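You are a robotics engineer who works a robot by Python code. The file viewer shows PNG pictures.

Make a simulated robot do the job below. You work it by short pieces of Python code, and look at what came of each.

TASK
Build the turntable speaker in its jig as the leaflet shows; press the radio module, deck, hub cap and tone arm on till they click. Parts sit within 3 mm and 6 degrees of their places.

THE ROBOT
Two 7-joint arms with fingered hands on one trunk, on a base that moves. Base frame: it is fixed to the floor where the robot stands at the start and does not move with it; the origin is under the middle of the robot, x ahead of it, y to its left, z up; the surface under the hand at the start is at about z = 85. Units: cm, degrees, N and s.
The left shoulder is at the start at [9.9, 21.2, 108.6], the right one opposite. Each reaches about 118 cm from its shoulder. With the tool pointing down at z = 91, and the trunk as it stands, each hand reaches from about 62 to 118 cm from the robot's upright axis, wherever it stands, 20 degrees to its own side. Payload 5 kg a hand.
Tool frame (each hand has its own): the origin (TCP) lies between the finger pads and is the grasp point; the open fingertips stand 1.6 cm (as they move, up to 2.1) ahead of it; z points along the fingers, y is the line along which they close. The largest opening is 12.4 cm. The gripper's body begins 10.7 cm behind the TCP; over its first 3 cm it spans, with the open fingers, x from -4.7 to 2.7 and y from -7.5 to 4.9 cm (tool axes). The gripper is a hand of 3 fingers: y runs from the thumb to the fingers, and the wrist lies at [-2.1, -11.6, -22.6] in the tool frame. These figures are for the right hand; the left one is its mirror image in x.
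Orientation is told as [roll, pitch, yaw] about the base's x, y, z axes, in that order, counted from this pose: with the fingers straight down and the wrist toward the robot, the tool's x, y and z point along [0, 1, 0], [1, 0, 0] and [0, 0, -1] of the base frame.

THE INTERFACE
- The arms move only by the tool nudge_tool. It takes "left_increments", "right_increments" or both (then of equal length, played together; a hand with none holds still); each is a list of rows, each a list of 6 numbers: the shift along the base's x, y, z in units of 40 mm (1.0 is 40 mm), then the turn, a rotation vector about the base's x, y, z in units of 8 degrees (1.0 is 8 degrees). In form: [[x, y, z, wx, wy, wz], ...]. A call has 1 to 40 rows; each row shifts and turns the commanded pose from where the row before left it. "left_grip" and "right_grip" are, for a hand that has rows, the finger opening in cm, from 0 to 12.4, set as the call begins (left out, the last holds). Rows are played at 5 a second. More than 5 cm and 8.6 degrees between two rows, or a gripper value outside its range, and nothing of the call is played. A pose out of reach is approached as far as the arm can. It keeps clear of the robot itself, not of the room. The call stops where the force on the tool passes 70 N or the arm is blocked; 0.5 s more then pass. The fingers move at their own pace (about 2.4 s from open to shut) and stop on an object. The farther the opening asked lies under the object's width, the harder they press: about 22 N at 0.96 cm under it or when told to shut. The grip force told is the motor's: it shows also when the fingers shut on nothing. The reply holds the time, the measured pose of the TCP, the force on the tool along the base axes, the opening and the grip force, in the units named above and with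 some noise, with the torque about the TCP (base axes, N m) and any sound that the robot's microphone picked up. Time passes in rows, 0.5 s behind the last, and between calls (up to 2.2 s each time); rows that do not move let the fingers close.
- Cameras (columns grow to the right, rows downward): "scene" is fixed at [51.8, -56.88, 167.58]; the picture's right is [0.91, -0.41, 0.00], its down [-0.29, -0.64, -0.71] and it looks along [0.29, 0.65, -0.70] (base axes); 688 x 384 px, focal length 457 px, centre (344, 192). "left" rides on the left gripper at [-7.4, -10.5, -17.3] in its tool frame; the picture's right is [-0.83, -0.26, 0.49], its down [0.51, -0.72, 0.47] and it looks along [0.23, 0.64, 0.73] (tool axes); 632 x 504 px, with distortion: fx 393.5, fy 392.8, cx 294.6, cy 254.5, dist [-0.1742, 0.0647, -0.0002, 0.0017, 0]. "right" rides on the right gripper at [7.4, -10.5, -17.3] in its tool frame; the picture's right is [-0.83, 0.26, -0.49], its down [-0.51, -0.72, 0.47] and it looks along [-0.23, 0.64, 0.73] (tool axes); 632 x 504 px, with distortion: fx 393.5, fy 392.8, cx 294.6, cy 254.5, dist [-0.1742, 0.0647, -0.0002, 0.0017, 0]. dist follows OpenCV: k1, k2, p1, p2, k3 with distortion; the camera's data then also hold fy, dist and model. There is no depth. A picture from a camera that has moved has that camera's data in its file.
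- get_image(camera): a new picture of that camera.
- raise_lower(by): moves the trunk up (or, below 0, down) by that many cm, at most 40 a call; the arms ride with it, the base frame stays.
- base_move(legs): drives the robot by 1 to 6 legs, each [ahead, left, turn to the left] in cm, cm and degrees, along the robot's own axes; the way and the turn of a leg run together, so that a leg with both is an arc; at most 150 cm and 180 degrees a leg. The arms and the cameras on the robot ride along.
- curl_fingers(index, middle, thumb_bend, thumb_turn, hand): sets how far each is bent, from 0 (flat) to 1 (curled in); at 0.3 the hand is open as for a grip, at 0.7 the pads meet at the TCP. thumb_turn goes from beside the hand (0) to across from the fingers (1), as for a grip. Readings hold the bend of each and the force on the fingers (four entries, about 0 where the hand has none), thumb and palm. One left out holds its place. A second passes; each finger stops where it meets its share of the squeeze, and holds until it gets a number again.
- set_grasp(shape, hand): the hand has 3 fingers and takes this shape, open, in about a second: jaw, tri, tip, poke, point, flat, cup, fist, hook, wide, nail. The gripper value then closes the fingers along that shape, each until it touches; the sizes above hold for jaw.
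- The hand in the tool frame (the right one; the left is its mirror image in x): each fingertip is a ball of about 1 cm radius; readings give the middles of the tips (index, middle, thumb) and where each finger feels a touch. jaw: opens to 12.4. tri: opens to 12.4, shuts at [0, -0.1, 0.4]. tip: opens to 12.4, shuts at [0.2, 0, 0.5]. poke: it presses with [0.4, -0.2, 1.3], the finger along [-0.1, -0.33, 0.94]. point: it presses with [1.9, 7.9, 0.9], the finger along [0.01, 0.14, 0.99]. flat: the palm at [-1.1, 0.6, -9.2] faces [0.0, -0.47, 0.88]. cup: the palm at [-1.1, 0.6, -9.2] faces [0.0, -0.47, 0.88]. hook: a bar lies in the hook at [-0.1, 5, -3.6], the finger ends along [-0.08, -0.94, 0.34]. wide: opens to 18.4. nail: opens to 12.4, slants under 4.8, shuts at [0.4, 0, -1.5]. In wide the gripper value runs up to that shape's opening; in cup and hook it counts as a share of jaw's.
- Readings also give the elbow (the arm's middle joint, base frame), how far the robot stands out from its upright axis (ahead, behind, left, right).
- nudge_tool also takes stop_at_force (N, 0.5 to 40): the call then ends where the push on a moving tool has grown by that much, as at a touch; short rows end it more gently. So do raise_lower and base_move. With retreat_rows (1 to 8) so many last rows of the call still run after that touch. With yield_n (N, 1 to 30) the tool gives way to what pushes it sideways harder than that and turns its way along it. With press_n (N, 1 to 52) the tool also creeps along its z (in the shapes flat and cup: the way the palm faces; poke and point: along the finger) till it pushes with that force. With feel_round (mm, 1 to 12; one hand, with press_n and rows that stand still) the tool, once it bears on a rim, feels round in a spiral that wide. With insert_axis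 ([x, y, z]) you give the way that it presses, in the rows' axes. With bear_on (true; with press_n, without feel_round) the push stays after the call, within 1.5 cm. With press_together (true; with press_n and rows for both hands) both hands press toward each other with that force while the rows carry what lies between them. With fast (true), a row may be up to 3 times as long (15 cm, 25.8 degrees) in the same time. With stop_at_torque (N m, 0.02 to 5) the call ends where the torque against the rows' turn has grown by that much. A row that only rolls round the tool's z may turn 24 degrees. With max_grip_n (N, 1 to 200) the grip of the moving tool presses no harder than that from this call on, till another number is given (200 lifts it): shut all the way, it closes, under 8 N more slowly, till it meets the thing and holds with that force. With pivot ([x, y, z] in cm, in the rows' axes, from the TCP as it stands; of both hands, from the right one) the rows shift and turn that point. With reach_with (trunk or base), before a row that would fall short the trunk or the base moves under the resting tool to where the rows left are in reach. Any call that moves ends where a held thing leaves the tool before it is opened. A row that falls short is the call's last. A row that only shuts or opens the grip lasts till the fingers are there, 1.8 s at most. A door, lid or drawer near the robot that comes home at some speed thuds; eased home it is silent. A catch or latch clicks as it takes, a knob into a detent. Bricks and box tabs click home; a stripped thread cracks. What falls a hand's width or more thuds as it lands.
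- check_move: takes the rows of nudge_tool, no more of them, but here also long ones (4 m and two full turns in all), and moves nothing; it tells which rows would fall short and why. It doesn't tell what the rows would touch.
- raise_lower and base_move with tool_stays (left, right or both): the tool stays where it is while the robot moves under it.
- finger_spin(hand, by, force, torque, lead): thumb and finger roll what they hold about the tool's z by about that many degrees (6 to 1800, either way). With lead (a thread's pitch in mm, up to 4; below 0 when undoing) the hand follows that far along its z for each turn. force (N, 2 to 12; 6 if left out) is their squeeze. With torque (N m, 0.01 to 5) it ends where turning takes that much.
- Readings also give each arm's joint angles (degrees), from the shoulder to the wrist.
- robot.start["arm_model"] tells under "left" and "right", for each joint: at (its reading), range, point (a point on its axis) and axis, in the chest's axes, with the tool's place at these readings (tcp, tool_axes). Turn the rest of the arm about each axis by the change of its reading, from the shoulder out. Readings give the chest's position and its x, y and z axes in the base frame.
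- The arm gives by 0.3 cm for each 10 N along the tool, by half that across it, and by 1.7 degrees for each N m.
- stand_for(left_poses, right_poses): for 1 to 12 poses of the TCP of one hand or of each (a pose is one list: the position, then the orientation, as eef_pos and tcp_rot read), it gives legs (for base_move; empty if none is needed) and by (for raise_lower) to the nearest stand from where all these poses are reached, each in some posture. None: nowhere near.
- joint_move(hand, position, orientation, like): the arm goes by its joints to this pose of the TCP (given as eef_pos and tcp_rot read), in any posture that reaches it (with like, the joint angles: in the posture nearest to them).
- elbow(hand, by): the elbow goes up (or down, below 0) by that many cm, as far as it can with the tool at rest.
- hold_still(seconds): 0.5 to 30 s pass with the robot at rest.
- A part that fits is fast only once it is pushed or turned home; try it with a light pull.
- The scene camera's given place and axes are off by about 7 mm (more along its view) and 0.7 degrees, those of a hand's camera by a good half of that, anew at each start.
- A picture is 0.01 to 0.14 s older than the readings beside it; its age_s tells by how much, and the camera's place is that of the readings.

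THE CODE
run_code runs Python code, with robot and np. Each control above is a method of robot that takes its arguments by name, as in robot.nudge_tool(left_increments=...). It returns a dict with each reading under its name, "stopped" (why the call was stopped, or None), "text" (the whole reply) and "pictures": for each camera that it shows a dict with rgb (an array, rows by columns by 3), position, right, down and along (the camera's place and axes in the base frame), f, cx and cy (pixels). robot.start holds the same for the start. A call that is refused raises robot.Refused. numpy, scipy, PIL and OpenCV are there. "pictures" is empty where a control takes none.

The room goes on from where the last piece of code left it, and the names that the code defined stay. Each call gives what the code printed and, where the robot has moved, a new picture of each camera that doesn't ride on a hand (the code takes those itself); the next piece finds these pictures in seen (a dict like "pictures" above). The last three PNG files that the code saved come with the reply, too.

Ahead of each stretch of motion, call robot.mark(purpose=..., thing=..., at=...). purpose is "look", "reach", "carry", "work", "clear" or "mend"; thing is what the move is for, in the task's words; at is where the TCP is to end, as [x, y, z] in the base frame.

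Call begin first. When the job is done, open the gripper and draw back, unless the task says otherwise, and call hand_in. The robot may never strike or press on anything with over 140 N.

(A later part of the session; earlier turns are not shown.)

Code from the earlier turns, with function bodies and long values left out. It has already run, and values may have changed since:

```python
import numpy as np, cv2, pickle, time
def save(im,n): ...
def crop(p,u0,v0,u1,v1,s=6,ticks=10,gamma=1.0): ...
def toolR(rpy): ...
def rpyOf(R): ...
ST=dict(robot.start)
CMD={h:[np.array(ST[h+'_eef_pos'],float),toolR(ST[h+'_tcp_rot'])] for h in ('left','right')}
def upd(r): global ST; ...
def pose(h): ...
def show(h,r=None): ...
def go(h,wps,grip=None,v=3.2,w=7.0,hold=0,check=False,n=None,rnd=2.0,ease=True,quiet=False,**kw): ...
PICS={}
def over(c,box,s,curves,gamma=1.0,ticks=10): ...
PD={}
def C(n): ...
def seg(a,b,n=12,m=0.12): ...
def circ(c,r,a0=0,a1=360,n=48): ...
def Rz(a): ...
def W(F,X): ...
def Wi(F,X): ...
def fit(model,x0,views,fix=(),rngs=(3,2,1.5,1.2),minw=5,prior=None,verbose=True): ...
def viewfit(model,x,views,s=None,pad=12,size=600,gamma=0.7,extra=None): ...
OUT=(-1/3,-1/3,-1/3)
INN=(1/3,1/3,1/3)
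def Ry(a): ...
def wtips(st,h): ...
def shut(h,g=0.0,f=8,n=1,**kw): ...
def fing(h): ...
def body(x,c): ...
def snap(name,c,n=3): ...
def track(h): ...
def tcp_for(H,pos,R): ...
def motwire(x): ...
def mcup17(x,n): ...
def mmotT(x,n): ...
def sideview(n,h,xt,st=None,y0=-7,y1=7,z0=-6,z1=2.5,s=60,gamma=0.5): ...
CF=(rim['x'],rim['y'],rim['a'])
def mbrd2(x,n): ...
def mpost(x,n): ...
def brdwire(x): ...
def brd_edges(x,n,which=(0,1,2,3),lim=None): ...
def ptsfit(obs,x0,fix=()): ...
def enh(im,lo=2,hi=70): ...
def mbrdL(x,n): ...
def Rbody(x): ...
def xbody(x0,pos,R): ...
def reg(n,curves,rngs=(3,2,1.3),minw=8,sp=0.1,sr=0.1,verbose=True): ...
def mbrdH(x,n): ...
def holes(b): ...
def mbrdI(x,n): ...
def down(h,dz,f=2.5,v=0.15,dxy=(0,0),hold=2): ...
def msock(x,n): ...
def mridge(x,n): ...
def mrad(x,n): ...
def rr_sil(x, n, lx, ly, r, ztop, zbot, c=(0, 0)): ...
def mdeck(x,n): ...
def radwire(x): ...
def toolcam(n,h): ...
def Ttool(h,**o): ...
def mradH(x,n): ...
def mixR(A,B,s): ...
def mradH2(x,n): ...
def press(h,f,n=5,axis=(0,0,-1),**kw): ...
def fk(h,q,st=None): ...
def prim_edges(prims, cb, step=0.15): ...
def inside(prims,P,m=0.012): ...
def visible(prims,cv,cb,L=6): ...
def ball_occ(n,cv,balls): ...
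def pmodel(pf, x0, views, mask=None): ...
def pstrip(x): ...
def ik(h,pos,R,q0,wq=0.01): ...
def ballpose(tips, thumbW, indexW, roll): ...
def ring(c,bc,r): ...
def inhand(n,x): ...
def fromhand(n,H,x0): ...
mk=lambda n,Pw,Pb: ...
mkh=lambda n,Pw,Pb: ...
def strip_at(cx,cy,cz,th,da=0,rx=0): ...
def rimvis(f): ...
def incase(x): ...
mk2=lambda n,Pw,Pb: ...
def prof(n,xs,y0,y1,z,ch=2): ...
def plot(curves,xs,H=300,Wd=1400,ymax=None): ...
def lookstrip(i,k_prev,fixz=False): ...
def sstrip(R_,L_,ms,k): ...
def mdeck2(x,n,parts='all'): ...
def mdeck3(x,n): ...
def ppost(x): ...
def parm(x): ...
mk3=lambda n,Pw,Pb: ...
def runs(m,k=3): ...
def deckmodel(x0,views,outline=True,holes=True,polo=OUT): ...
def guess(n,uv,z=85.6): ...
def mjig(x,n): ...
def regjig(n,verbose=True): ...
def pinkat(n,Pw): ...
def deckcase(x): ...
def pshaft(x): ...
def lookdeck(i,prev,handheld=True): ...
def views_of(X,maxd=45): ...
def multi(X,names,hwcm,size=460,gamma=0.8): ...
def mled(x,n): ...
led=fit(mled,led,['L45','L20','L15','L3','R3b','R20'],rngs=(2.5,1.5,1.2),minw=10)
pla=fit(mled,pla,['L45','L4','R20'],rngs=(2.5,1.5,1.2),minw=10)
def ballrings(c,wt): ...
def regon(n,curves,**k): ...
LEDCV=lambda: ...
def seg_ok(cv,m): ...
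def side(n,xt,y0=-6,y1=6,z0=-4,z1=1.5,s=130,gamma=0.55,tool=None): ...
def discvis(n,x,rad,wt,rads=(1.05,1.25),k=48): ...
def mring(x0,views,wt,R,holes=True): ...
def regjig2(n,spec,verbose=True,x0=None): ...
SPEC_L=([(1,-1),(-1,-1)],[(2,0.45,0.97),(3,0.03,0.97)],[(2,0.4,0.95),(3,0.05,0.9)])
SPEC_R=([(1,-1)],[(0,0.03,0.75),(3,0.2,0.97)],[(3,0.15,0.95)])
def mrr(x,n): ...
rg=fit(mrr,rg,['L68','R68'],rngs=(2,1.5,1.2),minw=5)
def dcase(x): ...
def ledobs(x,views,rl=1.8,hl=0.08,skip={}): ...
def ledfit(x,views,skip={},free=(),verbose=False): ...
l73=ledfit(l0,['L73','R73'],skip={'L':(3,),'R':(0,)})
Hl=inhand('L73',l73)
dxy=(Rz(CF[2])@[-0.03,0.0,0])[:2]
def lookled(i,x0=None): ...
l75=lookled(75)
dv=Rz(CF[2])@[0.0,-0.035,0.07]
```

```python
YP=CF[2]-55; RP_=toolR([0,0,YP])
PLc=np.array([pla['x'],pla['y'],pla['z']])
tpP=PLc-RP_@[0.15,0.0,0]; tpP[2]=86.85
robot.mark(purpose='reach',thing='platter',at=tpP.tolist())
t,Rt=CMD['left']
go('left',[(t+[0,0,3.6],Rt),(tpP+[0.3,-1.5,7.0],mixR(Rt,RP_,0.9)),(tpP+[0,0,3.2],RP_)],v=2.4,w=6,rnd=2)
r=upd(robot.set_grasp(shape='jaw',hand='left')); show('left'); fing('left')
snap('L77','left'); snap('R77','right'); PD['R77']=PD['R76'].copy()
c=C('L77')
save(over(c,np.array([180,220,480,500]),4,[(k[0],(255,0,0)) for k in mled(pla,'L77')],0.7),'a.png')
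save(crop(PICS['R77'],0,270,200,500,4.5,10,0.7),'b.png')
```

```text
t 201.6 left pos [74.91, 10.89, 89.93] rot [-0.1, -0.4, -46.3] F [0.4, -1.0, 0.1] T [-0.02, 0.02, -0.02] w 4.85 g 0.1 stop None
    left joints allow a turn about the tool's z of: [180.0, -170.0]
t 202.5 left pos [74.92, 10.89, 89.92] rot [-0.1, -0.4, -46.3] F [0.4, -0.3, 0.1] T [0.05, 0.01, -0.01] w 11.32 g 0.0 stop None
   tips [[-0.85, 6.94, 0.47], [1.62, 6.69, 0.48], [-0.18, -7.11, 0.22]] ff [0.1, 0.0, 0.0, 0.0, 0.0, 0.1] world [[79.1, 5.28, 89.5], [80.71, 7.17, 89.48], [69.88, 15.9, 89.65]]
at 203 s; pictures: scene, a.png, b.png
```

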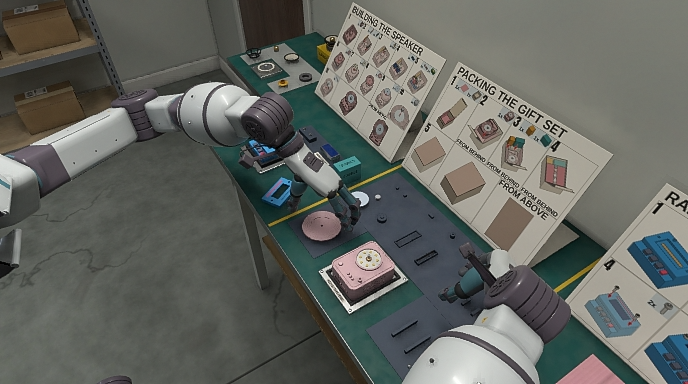

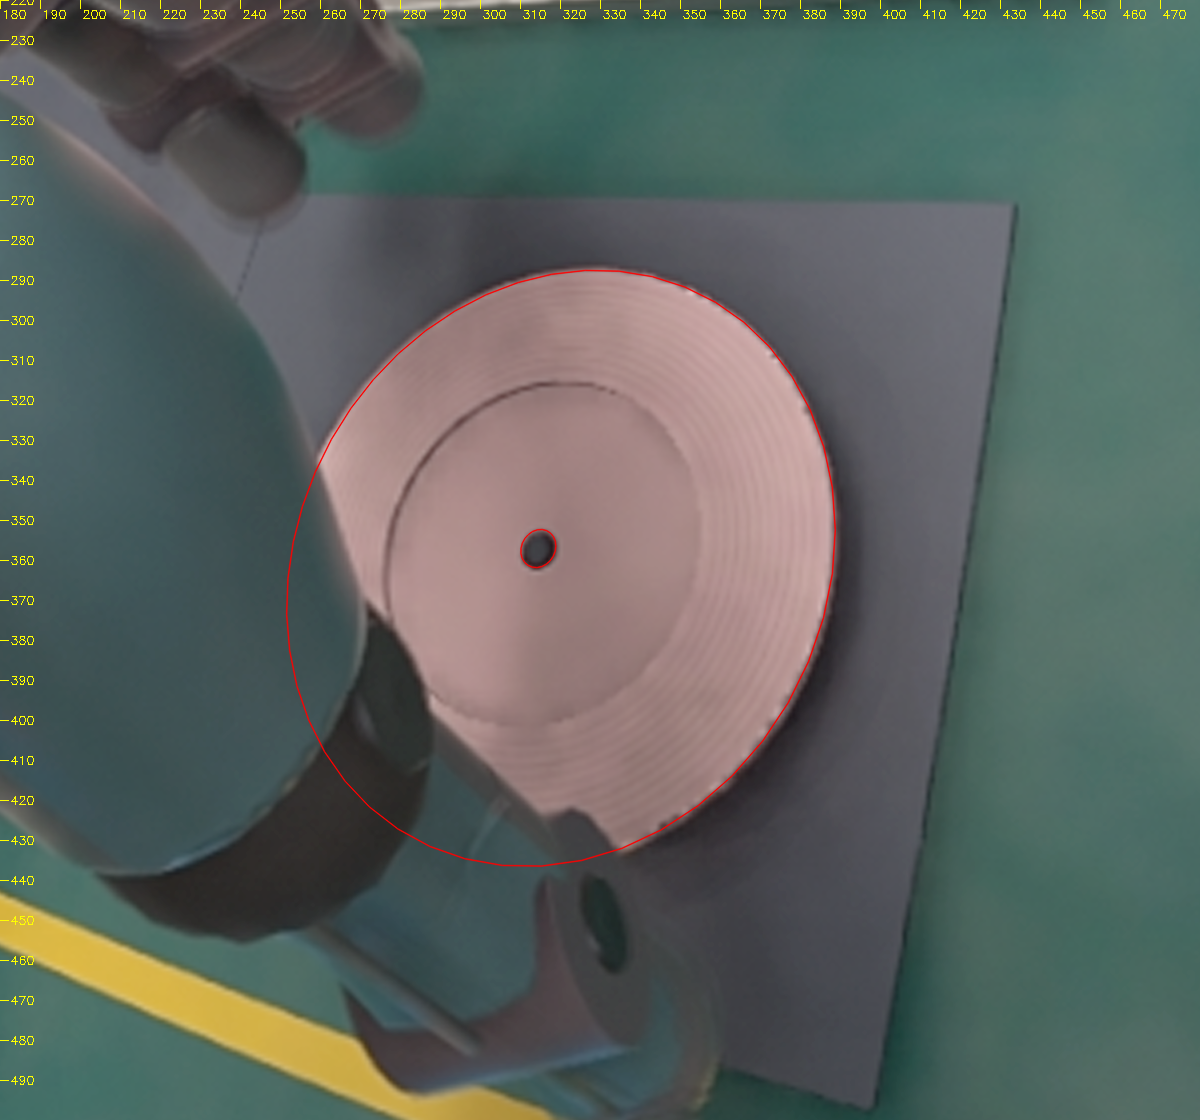

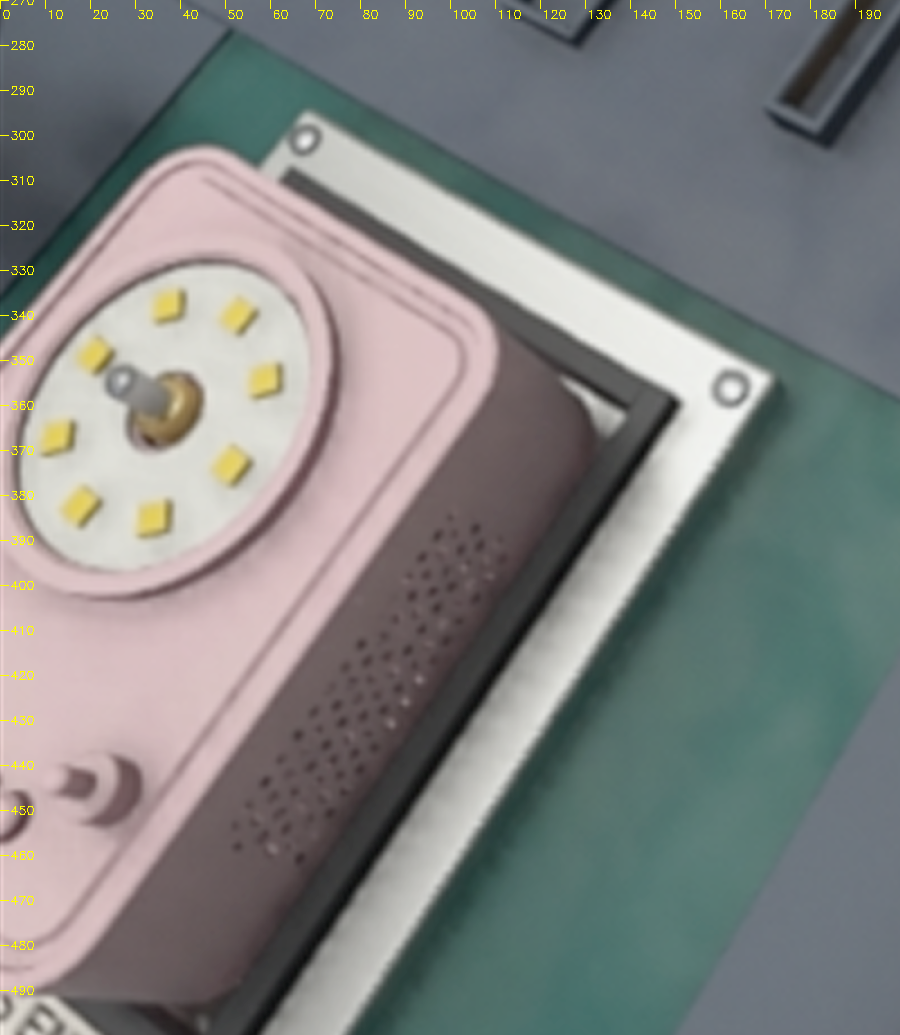

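```python
def mplat(x0,views,wt=None,R=None):
    it={}
    for n in views:
        L=[]; c=C(n)['position']; cb=Rbody(x0).T@(c-[x0['x'],x0['y'],x0['z']]); a=np.degrees(np.arctan2(cb[1],cb[0]))
        def add(f,rad,z,pol,test,a0=0,a1=360,k=72):
            u=circ((0,0,0),1,a0,a1,k); m=pinkat(n,body(x0,u*test[0]+[0,0,0]))
            for tt in test[1:]: m&=pinkat(n,body(x0,u*tt))
            for g in runs(m): L.append((f,u[g],pol))
        add(lambda x,u:u*x['r'],0,0,OUT,[x0['r']-0.25,x0['r']-0.8])
        add(lambda x,u:u*x['rh']-[0,0,x['dr']],0,0,INN,[x0['rh']+0.3],k=20)
        add(lambda x,u:u*x['rr'],0,0,INN,[x0['rr']+0.3,x0['rr']-0.4],a+120,a+240,24)
        add(lambda x,u:u*x['rr']-[0,0,x['dr']],0,0,OUT,[x0['rr']+0.3,x0['rr']-0.4],a+120,a+240,24)
        it[n]=L
    return lambda x,n:[(body(x,f(x,u)),p) for f,u,p in it[n]]
p0=dict(pla,a=0,rx=0,ry=0,rr=2.67,dr=0.12)
VPL=['L77','L45','L4']; mp=mplat(p0,VPL); pl=fit(mp,p0,VPL,fix=('a',),rngs=(2,1.5,1.2),minw=5,prior=dict(rx=0.5,ry=0.5))
d=pose('left')[0]-CMD['left'][0]; print(d)
tpP=np.array([pl['x'],pl['y'],0])-RP_@[0.15,0.0,0]; tpP[2]=86.85
go('left',[(tpP-d*[1,1,0.5]+[0,0,1.5],RP_),(tpP-d*[1,1,0.5]+[0,0,0.5],RP_)],grip=10.0,v=0.5,rnd=0.3); 
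down('left',0.5,f=2.5,v=0.17,hold=1); fing('left')
snap('L78','left')
mp=mplat(pl,['L78']); p78=fit(mp,pl,['L78'],fix=('a','r','rh','rr','dr','rx','ry'),rngs=(3,2,1.2),minw=5,prior=dict(z=0.1))
wt=wtips(ST,'left'); v=wt-[p78['x'],p78['y'],p78['z']]; print('radial',np.hypot(v[:,0],v[:,1]),'h',v[:,2]); print('in tool',inhand('L78',p78)[0])
c=C('L78'); save(over(c,np.array([180,220,440,470]),4.5,[(k[0],(255,0,0)) for k in mp(p78,'L78')]+[(ring(c,w,r_),(0,255,255)) for w,r_ in zip(wt,(.93,.93,1.1))],0.7),'a.png')
```

```text
{'x': 75.007, 'y': 10.887, 'z': 86.499, 'r': 4.567, 'rh': 0.296, 'a': 0.0, 'rx': 0.041, 'ry': -0.206, 'rr': 2.677, 'dr': 0.175} med 0.18 325
[ 0.01  0.12 -0.13]
t 207.1 left pos [74.84, 10.8, 87.41] rot [-0.1, -0.4, -46.3] F [-0.7, -0.2, -0.9] T [0.0, 0.0, -0.02] w 10.03 g 0.1 stop None
    left joints allow a turn about the tool's z of: [180.0, -150.0]
t 208.2 left pos [74.75, 10.69, 86.78] rot [-0.1, -0.4, -46.3] F [-0.1, -0.1, 0.2] T [0.02, 0.01, -0.01] w 10.03 g 0.0 stop None
    left joints allow a turn about the tool's z of: [180.0, -150.0]
   went down 0.63 by cmd; 0.63 by readings
   tips [[-0.7, 5.89, 0.51], [1.57, 5.96, 0.44], [0.02, -6.06, 0.42]] ff [0.1, 0.1, 0.0, 0.0, 0.0, 0.0] world [[78.31, 5.95, 86.31], [80.0, 7.46, 86.38], [70.58, 15.08, 86.32]]
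{'x': 74.989, 'y': 10.888, 'z': 86.459, 'r': 4.567, 'rh': 0.296, 'a': 0.0, 'rx': 0.041, 'ry': -0.206, 'rr': 2.677, 'dr': 0.175} med 0.14 86
radial [5.96 6.07 6.09] h [-0.15 -0.08 -0.14]
in tool [ 0.25 -0.05  0.4 ]
at 208 s; pictures: scene, a.png
```

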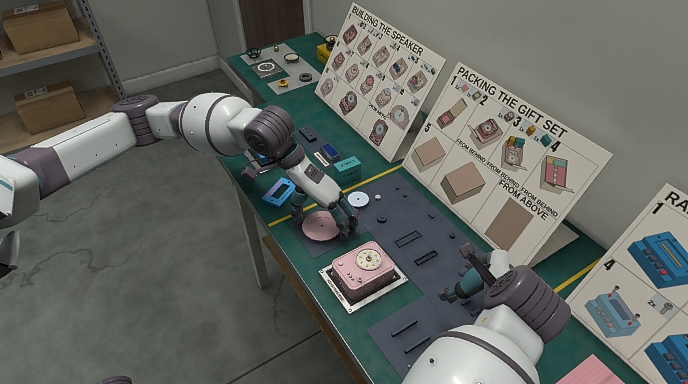

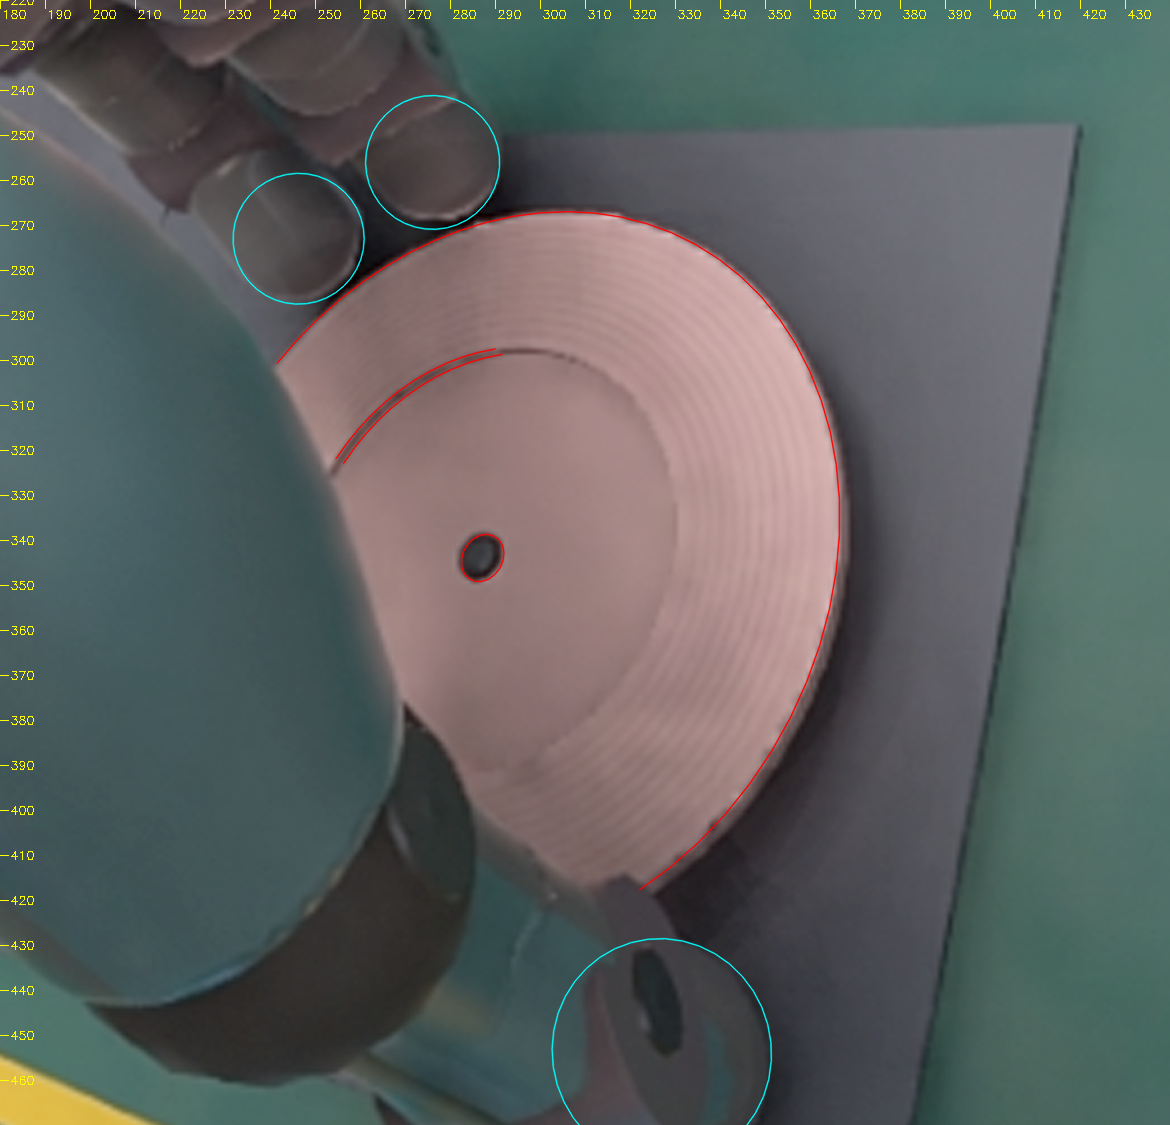

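```python
shut('left',7.8,7); print(ST.get('left_touch'))
snap('L79','left')
PFIX=('a','r','rh','rr','dr')
mp=mplat(p78,['L79']); p79=fit(mp,p78,['L79'],fix=PFIX+('z',),rngs=(3,2,1.2),minw=5,prior=dict(rx=0.5,ry=0.5)); Hp=inhand('L79',p79); print(Hp[0])
robot.mark(purpose='carry',thing='platter',at=[79.5,-4.8,91.0])
go('left',[(CMD['left'][0]+[0,0,2.0],None)],v=0.7,hold=1); fing('left'); print(ST.get('left_touch'))
snap('L80','left')
p0=fromhand('L80',Hp,p79); print({k:round(float(p0[k]),2) for k in ('x','y','z','rx','ry')})
mp=mplat(p0,['L80']); p80=fit(mp,p0,['L80'],fix=PFIX+('z',),rngs=(3,2,1.2),minw=5,prior=dict(rx=0.5,ry=0.5)); print(inhand('L80',p80)[0])
c=C('L80'); save(over(c,np.array([180,220,440,470]),4.5,[(k[0],(255,0,0)) for k in mp(p80,'L80')],0.7),'a.png')
```

```text
t 209.5 left pos [74.76, 10.69, 86.78] rot [-0.1, -0.4, -46.3] F [0.8, 0.6, 0.5] T [0.0, 0.02, 0.03] w 8.2 g 7.2 stop None
    left joints allow a turn about the tool's z of: [180.0, -150.0]
   tips [[-0.9, 5.2, 0.57], [1.64, 5.14, 0.49], [-0.06, -5.42, 0.3]] ff [4.8, 2.1, 0.1, 0.0, 6.9, 0.1] world [[77.7, 6.31, 86.25], [79.5, 8.1, 86.32], [70.97, 14.57, 86.44]]
[[-0.85, 4.4, 0.42], [1.27, 4.27, 0.41], [0.0, -4.61, 0.23]]
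{'x': 75.056, 'y': 10.808, 'z': 86.459, 'r': 4.567, 'rh': 0.296, 'a': 0.0, 'rx': -0.446, 'ry': 0.779, 'rr': 2.677, 'dr': 0.175} med 0.17 82
[0.24 0.05 0.4 ]
t 210.9 left pos [74.93, 10.79, 88.83] rot [-0.1, -0.4, -46.3] F [0.6, -0.6, -0.8] T [0.0, -0.01, 0.0] w 8.45 g 7.1 stop None
    left joints allow a turn about the tool's z of: [180.0, -170.0]
   tips [[-0.84, 5.14, 0.53], [1.64, 5.14, 0.49], [-0.03, -5.44, 0.34]] ff [4.6, 2.2, 0.0, 0.1, 6.7, 0.1] world [[77.88, 6.49, 88.34], [79.67, 8.2, 88.37], [71.15, 14.7, 88.45]]
[[-0.77, 4.42, 0.54], [1.35, 4.29, 0.38], [0.1, -4.58, 0.51]]
{'x': 75.11, 'y': 10.84, 'z': 88.49, 'rx': -0.45, 'ry': 0.78}
{'x': 75.072, 'y': 10.879, 'z': 88.485, 'r': 4.567, 'rh': 0.296, 'a': 0.0, 'rx': -1.221, 'ry': 0.733, 'rr': 2.677, 'dr': 0.175} med 0.15 82
[ 0.24 -0.01  0.4 ]
at 211 s; pictures: scene, a.png
```

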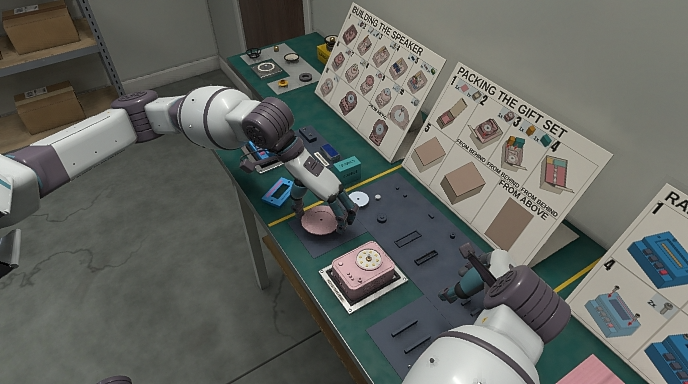

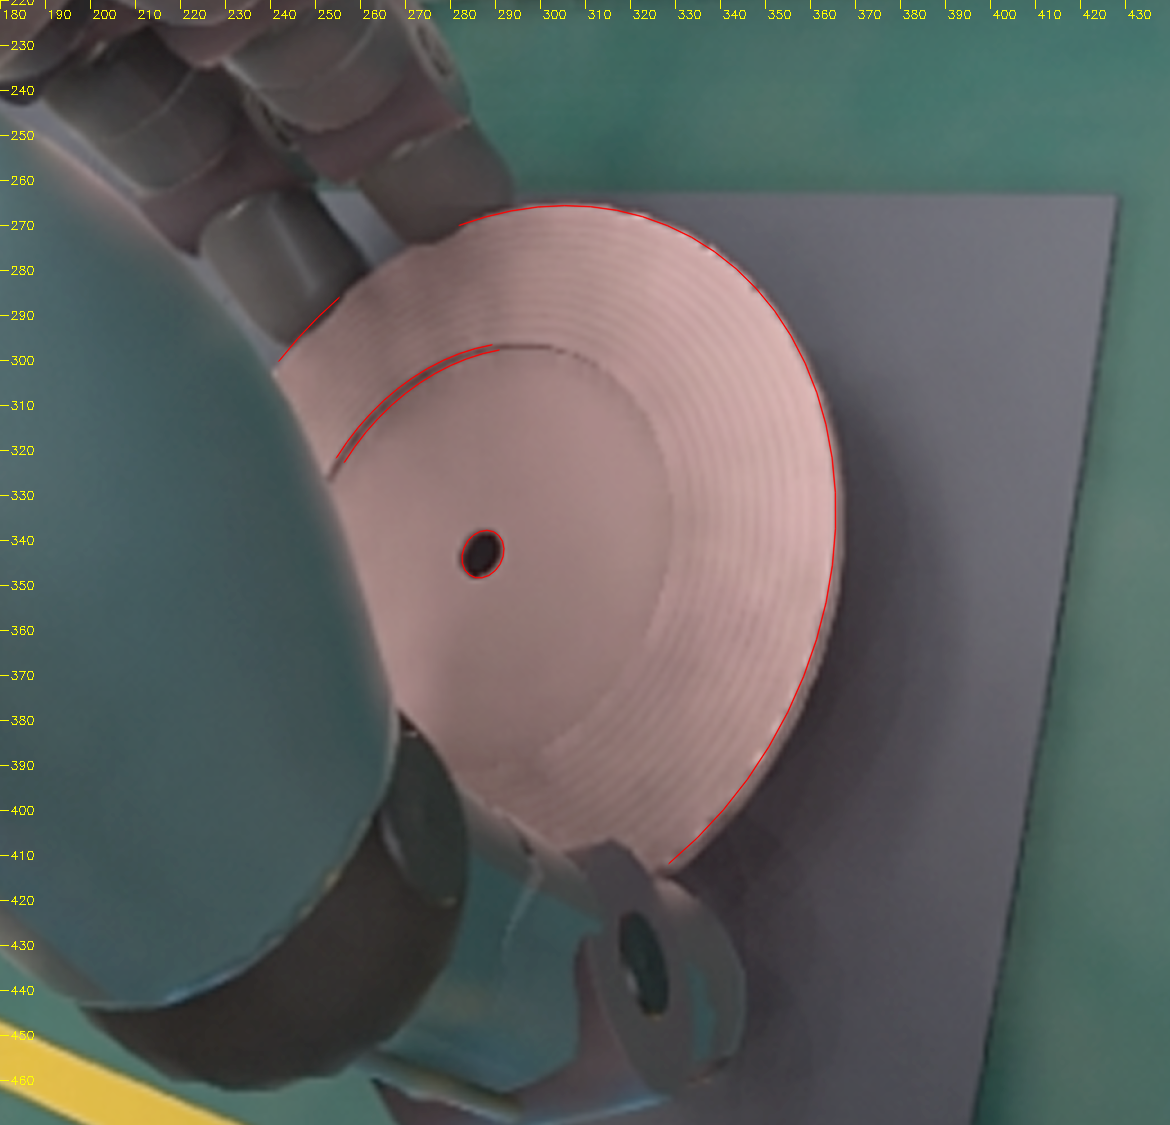

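```python
Hp=inhand('L80',dict(p80,rx=-0.7,ry=0.5))
SHc=W(CF,[1.72,0.385,0])
tP,RP=tcp_for(Hp,[SHc[0],SHc[1],91.85],np.eye(3)); print(tP,rpyOf(RP))
off=np.array([0.02,0.02,-0.02])
go('left',[([75.3,9.7,93.6],None),(tP+[-0.2,0.7,1.7],RP),(tP-off+[0,0,0.6],RP),(tP-off,RP)],v=2.0,rnd=1.3,hold=3); fing('left'); track('left'); print(ST.get('left_touch'))
snap('L81','left'); snap('R81','right'); PD['R81']=PD['R76'].copy()
save(cv2.resize(PICS['L81']['rgb'],None,fx=2,fy=2,interpolation=cv2.INTER_CUBIC),'a.png')
save(crop(PICS['R81'],0,270,200,500,4.5,10,0.7),'b.png')
```

```text
[79.42 -4.9  92.25] [  0.75  -0.24 -46.3 ]
t 214.2 left pos [79.27, -4.95, 92.07] rot [0.7, -0.4, -46.3] F [0.2, 0.5, -0.2] T [0.01, 0.02, 0.0] w 8.45 g 7.1 stop None
    left joints allow a turn about the tool's z of: [170.0, -160.0]
   tips [[-0.84, 5.14, 0.53], [1.64, 5.14, 0.49], [-0.03, -5.44, 0.34]] ff [4.8, 2.1, 0.0, 0.1, 6.8, 0.0] world [[82.22, -9.24, 91.57], [84.01, -7.53, 91.64], [75.49, -1.04, 91.69]]
   meas-cmd [-0.13 -0.03 -0.2 ] mean [-0.08  0.03 -0.08] rot err [-0.15 -0.08  0.  ]
[[-0.79, 4.36, 0.59], [1.36, 4.31, 0.48], [0.04, -4.56, 0.41]]
at 214 s; pictures: scene, a.png, b.png
```

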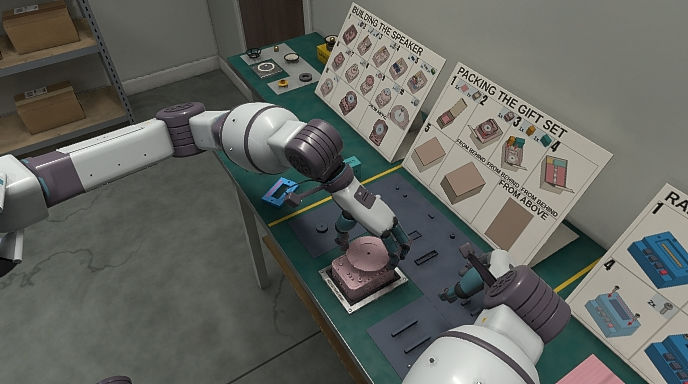

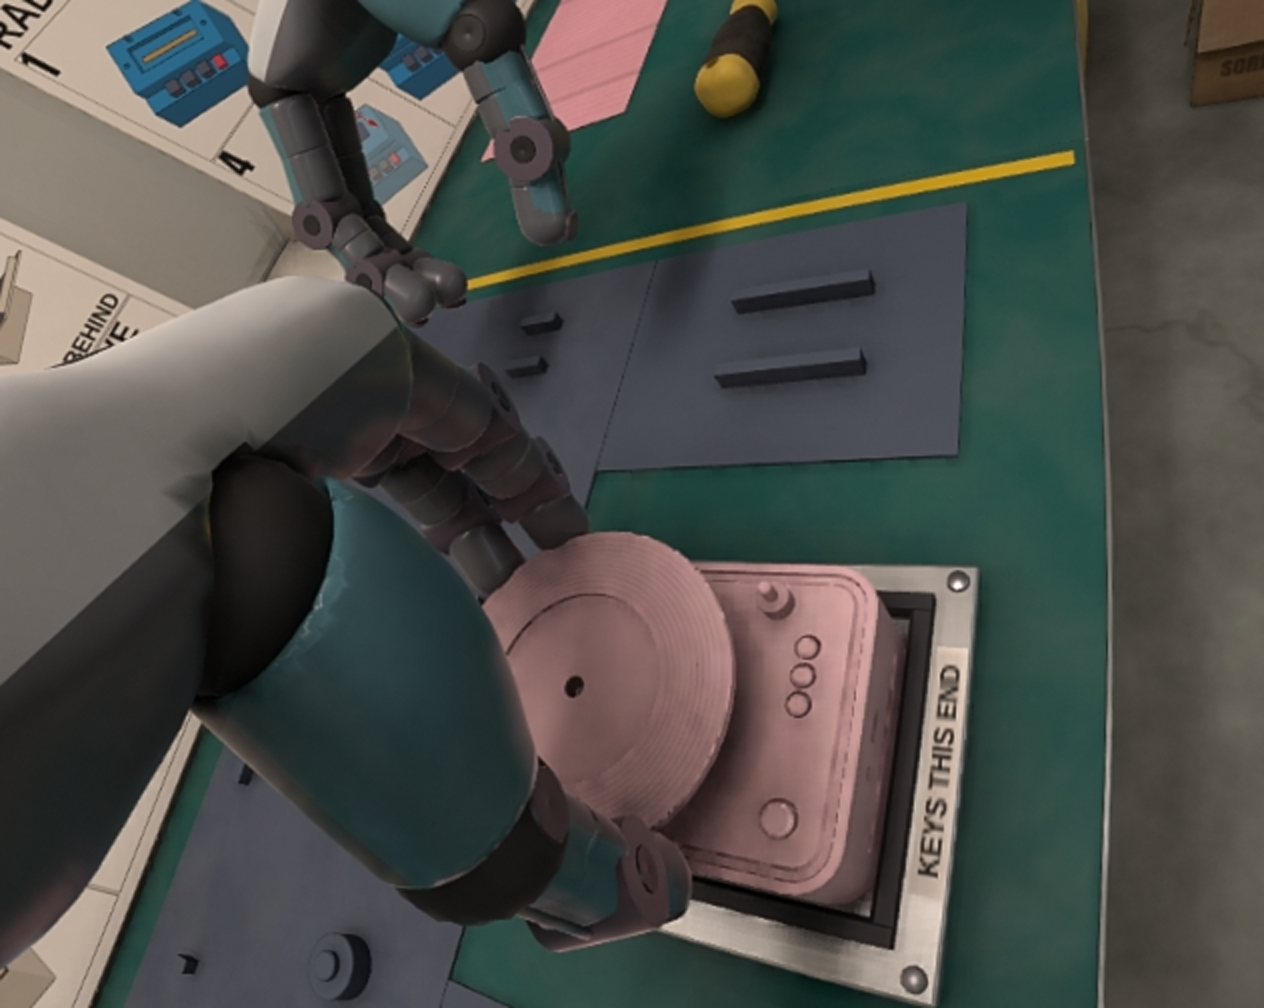

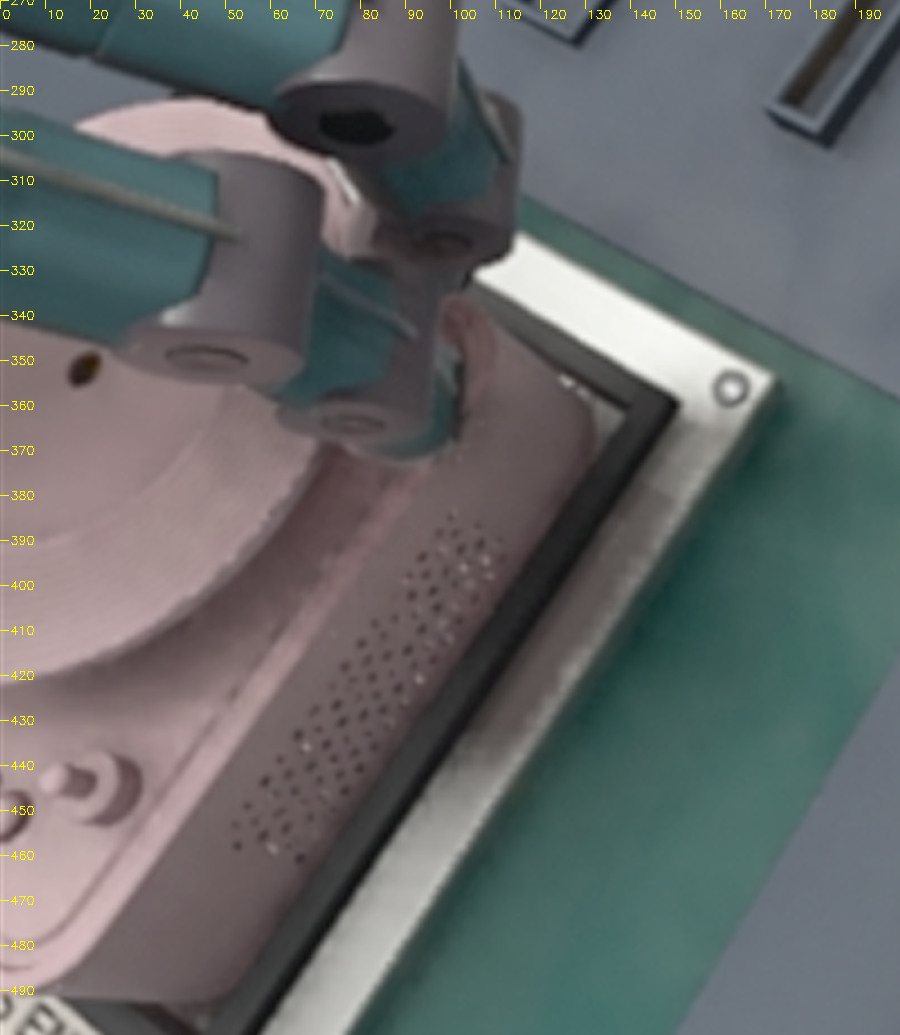

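```python
SPEC_L2=([(-1,1),(-1,-1)],[(2,0.03,0.97),(1,0.62,0.97),(3,0.03,0.18)],[(2,0.05,0.95),(1,0.65,0.95)])
regjig2('L81',SPEC_L2,x0=np.zeros(6)); regjig2('R81',SPEC_R,x0=PD['R76']); regjig2('R77',SPEC_R,x0=PD['R76'])
def pshaft2(x): return [('cyl',0,0,x['r2'],-0.75,0,8)]
sh=dict(x=SHc[0],y=SHc[1],z=91.05,a=0,rx=0,ry=0,r2=0.278)
VS_=['L76','R77','L68','R68','L75']
ms=pmodel(pshaft2,sh,VS_,lambda n,Pw,Pb:Pb[:,2]>-0.7); sh=fit(ms,sh,VS_,fix=('a','rx','ry'),rngs=(1.5,1.2,1),minw=4); print('shaft',Wi(CF,[sh['x'],sh['y'],sh['z']]))
a=np.hstack([viewfit(ms,sh,[n],size=400,pad=5) for n in ('L76','R77','L68','R68')])
def holefit(x0,views):
    m=lambda x,n:[(circ((x['x'],x['y'],x['z']),x['rh'],n=24),INN)]
    return fit(m,x0,views,rngs=(2.5,1.5,1.2),minw=5),m
p0=fromhand('L81',Hp,p80); h0=dict(x=p0['x'],y=p0['y'],z=p0['z']-0.175,rh=0.296); print(Wi(CF,[h0['x'],h0['y'],h0['z']]))
h81,mh=holefit(h0,['L81','R81']); print('hole',Wi(CF,[h81['x'],h81['y'],h81['z']]))
mp=mplat(p0,['L81','R81']); p81=fit(mp,p0,['L81','R81'],fix=PFIX,rngs=(2,1.5,1.2),minw=5,prior=dict(rx=0.7,ry=0.7)); dcase(p81)
ax_=[seg((sh['x'],sh['y'],90.2),(sh['x'],sh['y'],92),2,0),circ((sh['x'],sh['y'],sh['z']),0.278)]
b=np.hstack([viewfit(mh,h81,[n],size=800,pad=10,extra=ax_) for n in ('L81','R81')])
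save(np.vstack([a,b]),'a.png')
```

```text
reg L81 [-0.05 -0.02  0.15 -0.03  0.01  0.04] n 108 med 0.3 tool-cmd [-0.09 -0.04  0.08]
reg R81 [ 0.06 -0.05 -0.03 -0.01 -0.03  0.03] n 59 med 0.13 tool-cmd [-0.   -0.08 -0.02]
reg R77 [ 0.06 -0.07 -0.03 -0.01 -0.02  0.  ] n 64 med 0.12 tool-cmd [-0.   -0.1  -0.02]
{'x': 79.612, 'y': -4.729, 'z': 91.019, 'a': 0.0, 'rx': 0.0, 'ry': 0.0, 'r2': 0.274} med 0.14 113
shaft [ 1.74  0.38 91.02]
[ 1.6   0.34 91.78]
{'x': 79.494, 'y': -4.78, 'z': 91.815, 'rh': 0.287} med 0.18 52
hole [ 1.61  0.34 91.81]
{'x': 79.466, 'y': -4.775, 'z': 91.994, 'r': 4.567, 'rh': 0.296, 'a': 0.041, 'rx': -0.718, 'ry': 0.635, 'rr': 2.677, 'dr': 0.175} med 0.21 115
   in case [ 1.58  0.35 91.99] rx -0.72 ry 0.64
at 214 s; pictures: a.png
```

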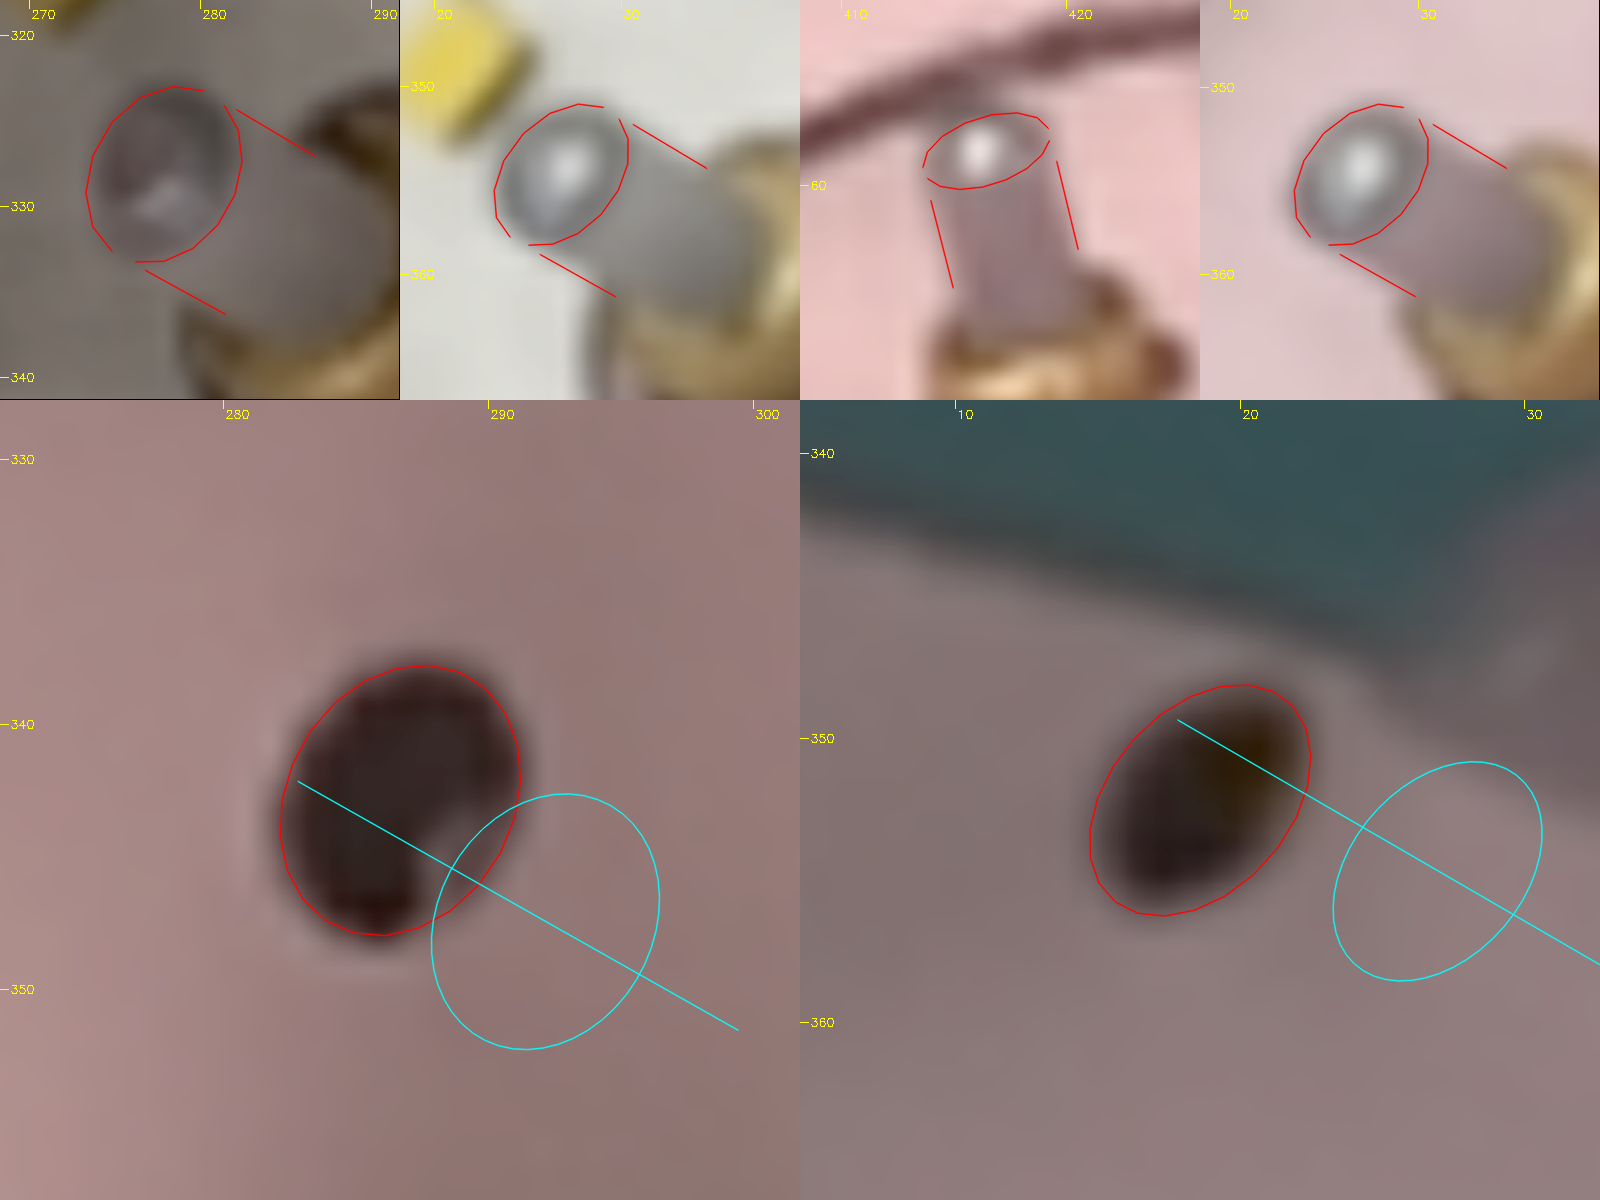

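```python
Hp=inhand('L81',p81)
SHv=np.array([sh['x'],sh['y']])
dv=np.r_[SHv-[h81['x'],h81['y']],-0.42]; print(dv)
go('left',[(CMD['left'][0]+dv,None)],n=3,hold=3); track('left')
def lookhole(i,hprev,spec=SPEC_L2):
    L_,R_='L%d'%i,'R%d'%i
    snap(L_,'left'); snap(R_,'right'); regjig2(L_,spec,x0=np.zeros(6)); regjig2(R_,SPEC_R,x0=PD['R76'])
    h,mh=holefit(hprev,[L_,R_]); print('hole',Wi(CF,[h['x'],h['y'],h['z']]).round(3),'shaft',Wi(CF,[sh['x'],sh['y'],sh['z']]).round(3))
    save(np.hstack([viewfit(mh,h,[n],size=700,pad=10,extra=ax_,gamma=0.5) for n in (L_,R_)]),'a.png')
    return h
h82=lookhole(82,dict(h81,x=h81['x']+dv[0],y=h81['y']+dv[1],z=h81['z']+dv[2]))
```

```text
[ 0.12  0.05 -0.42]
t 215.5 left pos [79.49, -4.73, 91.75] rot [0.7, -0.4, -46.3] F [-0.5, 0.1, -0.3] T [0.0, -0.04, -0.01] w 8.45 g 6.5 stop None
    left joints allow a turn about the tool's z of: [170.0, -160.0]
   meas-cmd [-0.03  0.14 -0.1 ] mean [-0.07  0.05 -0.08] rot err [-0.15 -0.08  0.  ]
reg L82 [-0.05 -0.06  0.07 -0.03  0.01  0.01] n 111 med 0.3 tool-cmd [-0.06 -0.01  0.03]
reg R82 [ 0.07 -0.05 -0.03 -0.01 -0.04  0.04] n 58 med 0.11 tool-cmd [ 0.01 -0.08 -0.03]
{'x': 79.653, 'y': -4.701, 'z': 91.322, 'rh': 0.291} med 0.19 52
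hole [ 1.78  0.4  91.32] shaft [ 1.74  0.38 91.02]
at 216 s; pictures: scene, a.png
```

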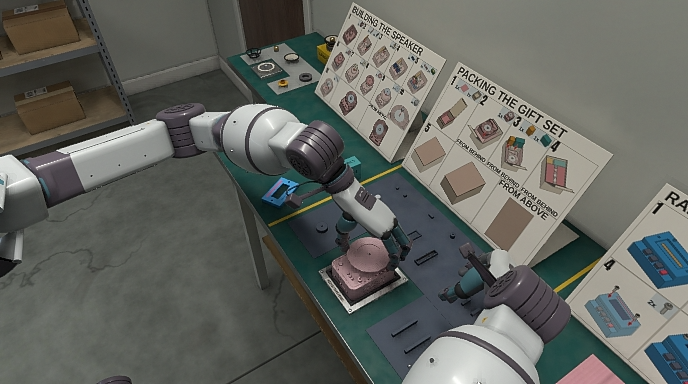

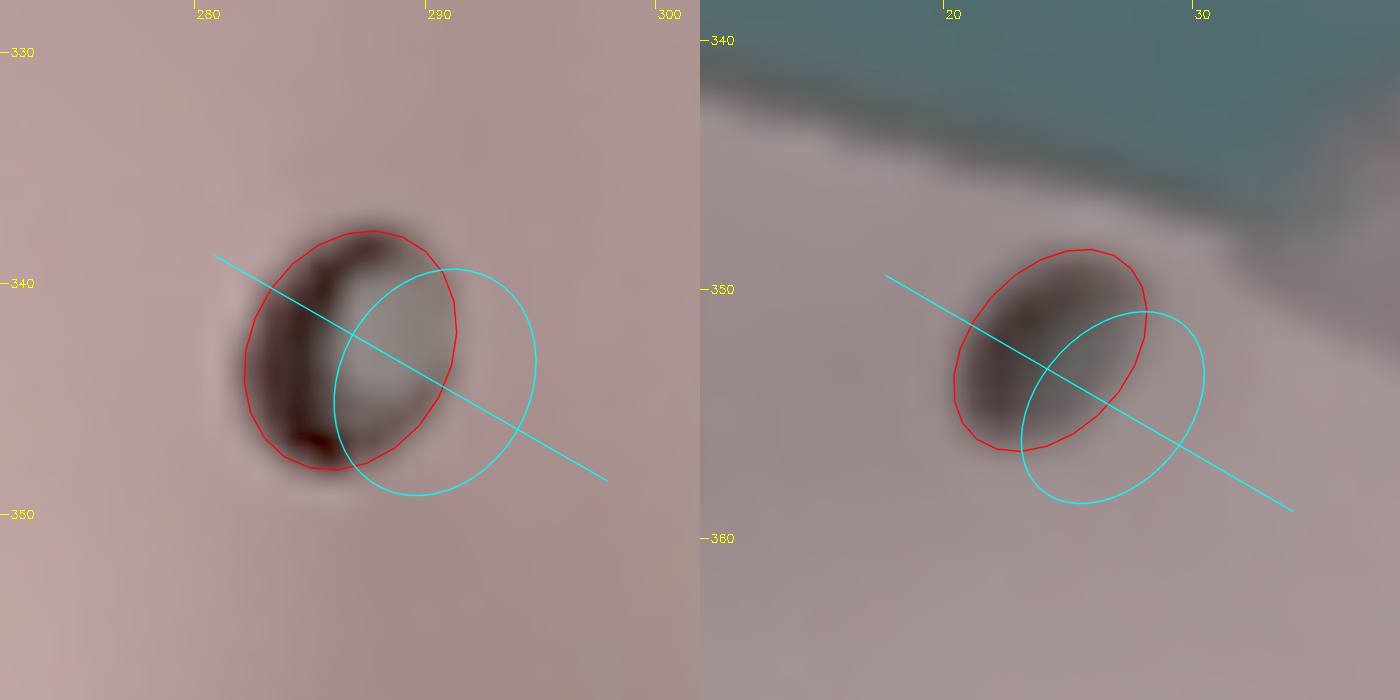

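```python
dxy=(SHv-[h82['x'],h82['y']])*0.85
p0=CMD['left'][0].copy(); R0_=CMD['left'][1].copy()
r=go('left',[(p0+[dxy[0],dxy[1],-0.04],None),(p0+[dxy[0],dxy[1],-1.05],None)],v=0.1,rnd=0.02,ease=False,stop_at_force=2.5,hold=2)
if r['stopped']: CMD['left']=[np.r_[p0[:2]+dxy,pose('left')[0][2]+0.05],R0_]
fing('left'); print(ST.get('left_touch'),ST.get('left_mean force'),p0[2]-CMD['left'][0][2])
snap('L83','left'); snap('R83','right'); regjig2('L83',SPEC_L2,x0=np.zeros(6)); regjig2('R83',SPEC_R,x0=PD['R76'])
p0=fromhand('L83',Hp,p81); dcase(p0)
mp=mplat(p0,['L83','R83']); p83=fit(mp,p0,['L83','R83'],fix=PFIX,rngs=(2,1.5,1.2),minw=5,prior=dict(rx=0.7,ry=0.7),verbose=False); dcase(p83)
save(np.hstack([crop(PICS['L83'],230,250,400,440,5,10,0.6),crop(PICS['R83'],0,290,140,480,5,10,0.6)]),'a.png')
```

```text
t 217.6 left pos [79.27, -4.74, 91.42] rot [0.7, -0.5, -46.3] F [-0.1, -0.3, 1.1] T [0.01, -0.05, 0.04] w 8.46 g 6.9 stop stopped in row 8 (left hand): the force on the tool changed by as much as was asked; the commanded pose now lies on the row's line, as far along as the tool got
    left joints allow a turn about the tool's z of: [170.0, -160.0] | stopped in row 8 (left hand): the force on the tool changed by as much as was asked; the commanded pose now lies on the row's line, as far along as the tool got
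   tips [[-0.77, 5.14, 0.55], [1.51, 5.09, 0.55], [-0.03, -5.44, 0.34]] ff [5.2, 3.5, 0.0, 0.1, 7.6, 0.1] world [[82.27, -8.99, 90.91], [83.89, -7.38, 90.93], [75.5, -0.83, 91.03]]
[[-0.75, 4.32, 0.48], [1.16, 4.45, 0.83], [-0.09, -4.5, 0.44]] None 0.379996299947166
reg L83 [ 0.03 -0.05  0.03 -0.02 -0.01  0.05] n 110 med 0.3 tool-cmd [-0.03  0.   -0.  ]
reg R83 [ 0.06 -0.05 -0.04 -0.01 -0.04  0.03] n 58 med 0.14 tool-cmd [-0.   -0.08 -0.03]
   in case [ 1.74  0.4  91.11] rx -0.78 ry 0.54
   in case [ 1.73  0.36 91.09] rx 0.73 ry -0.19
at 218 s; pictures: scene, a.png
```

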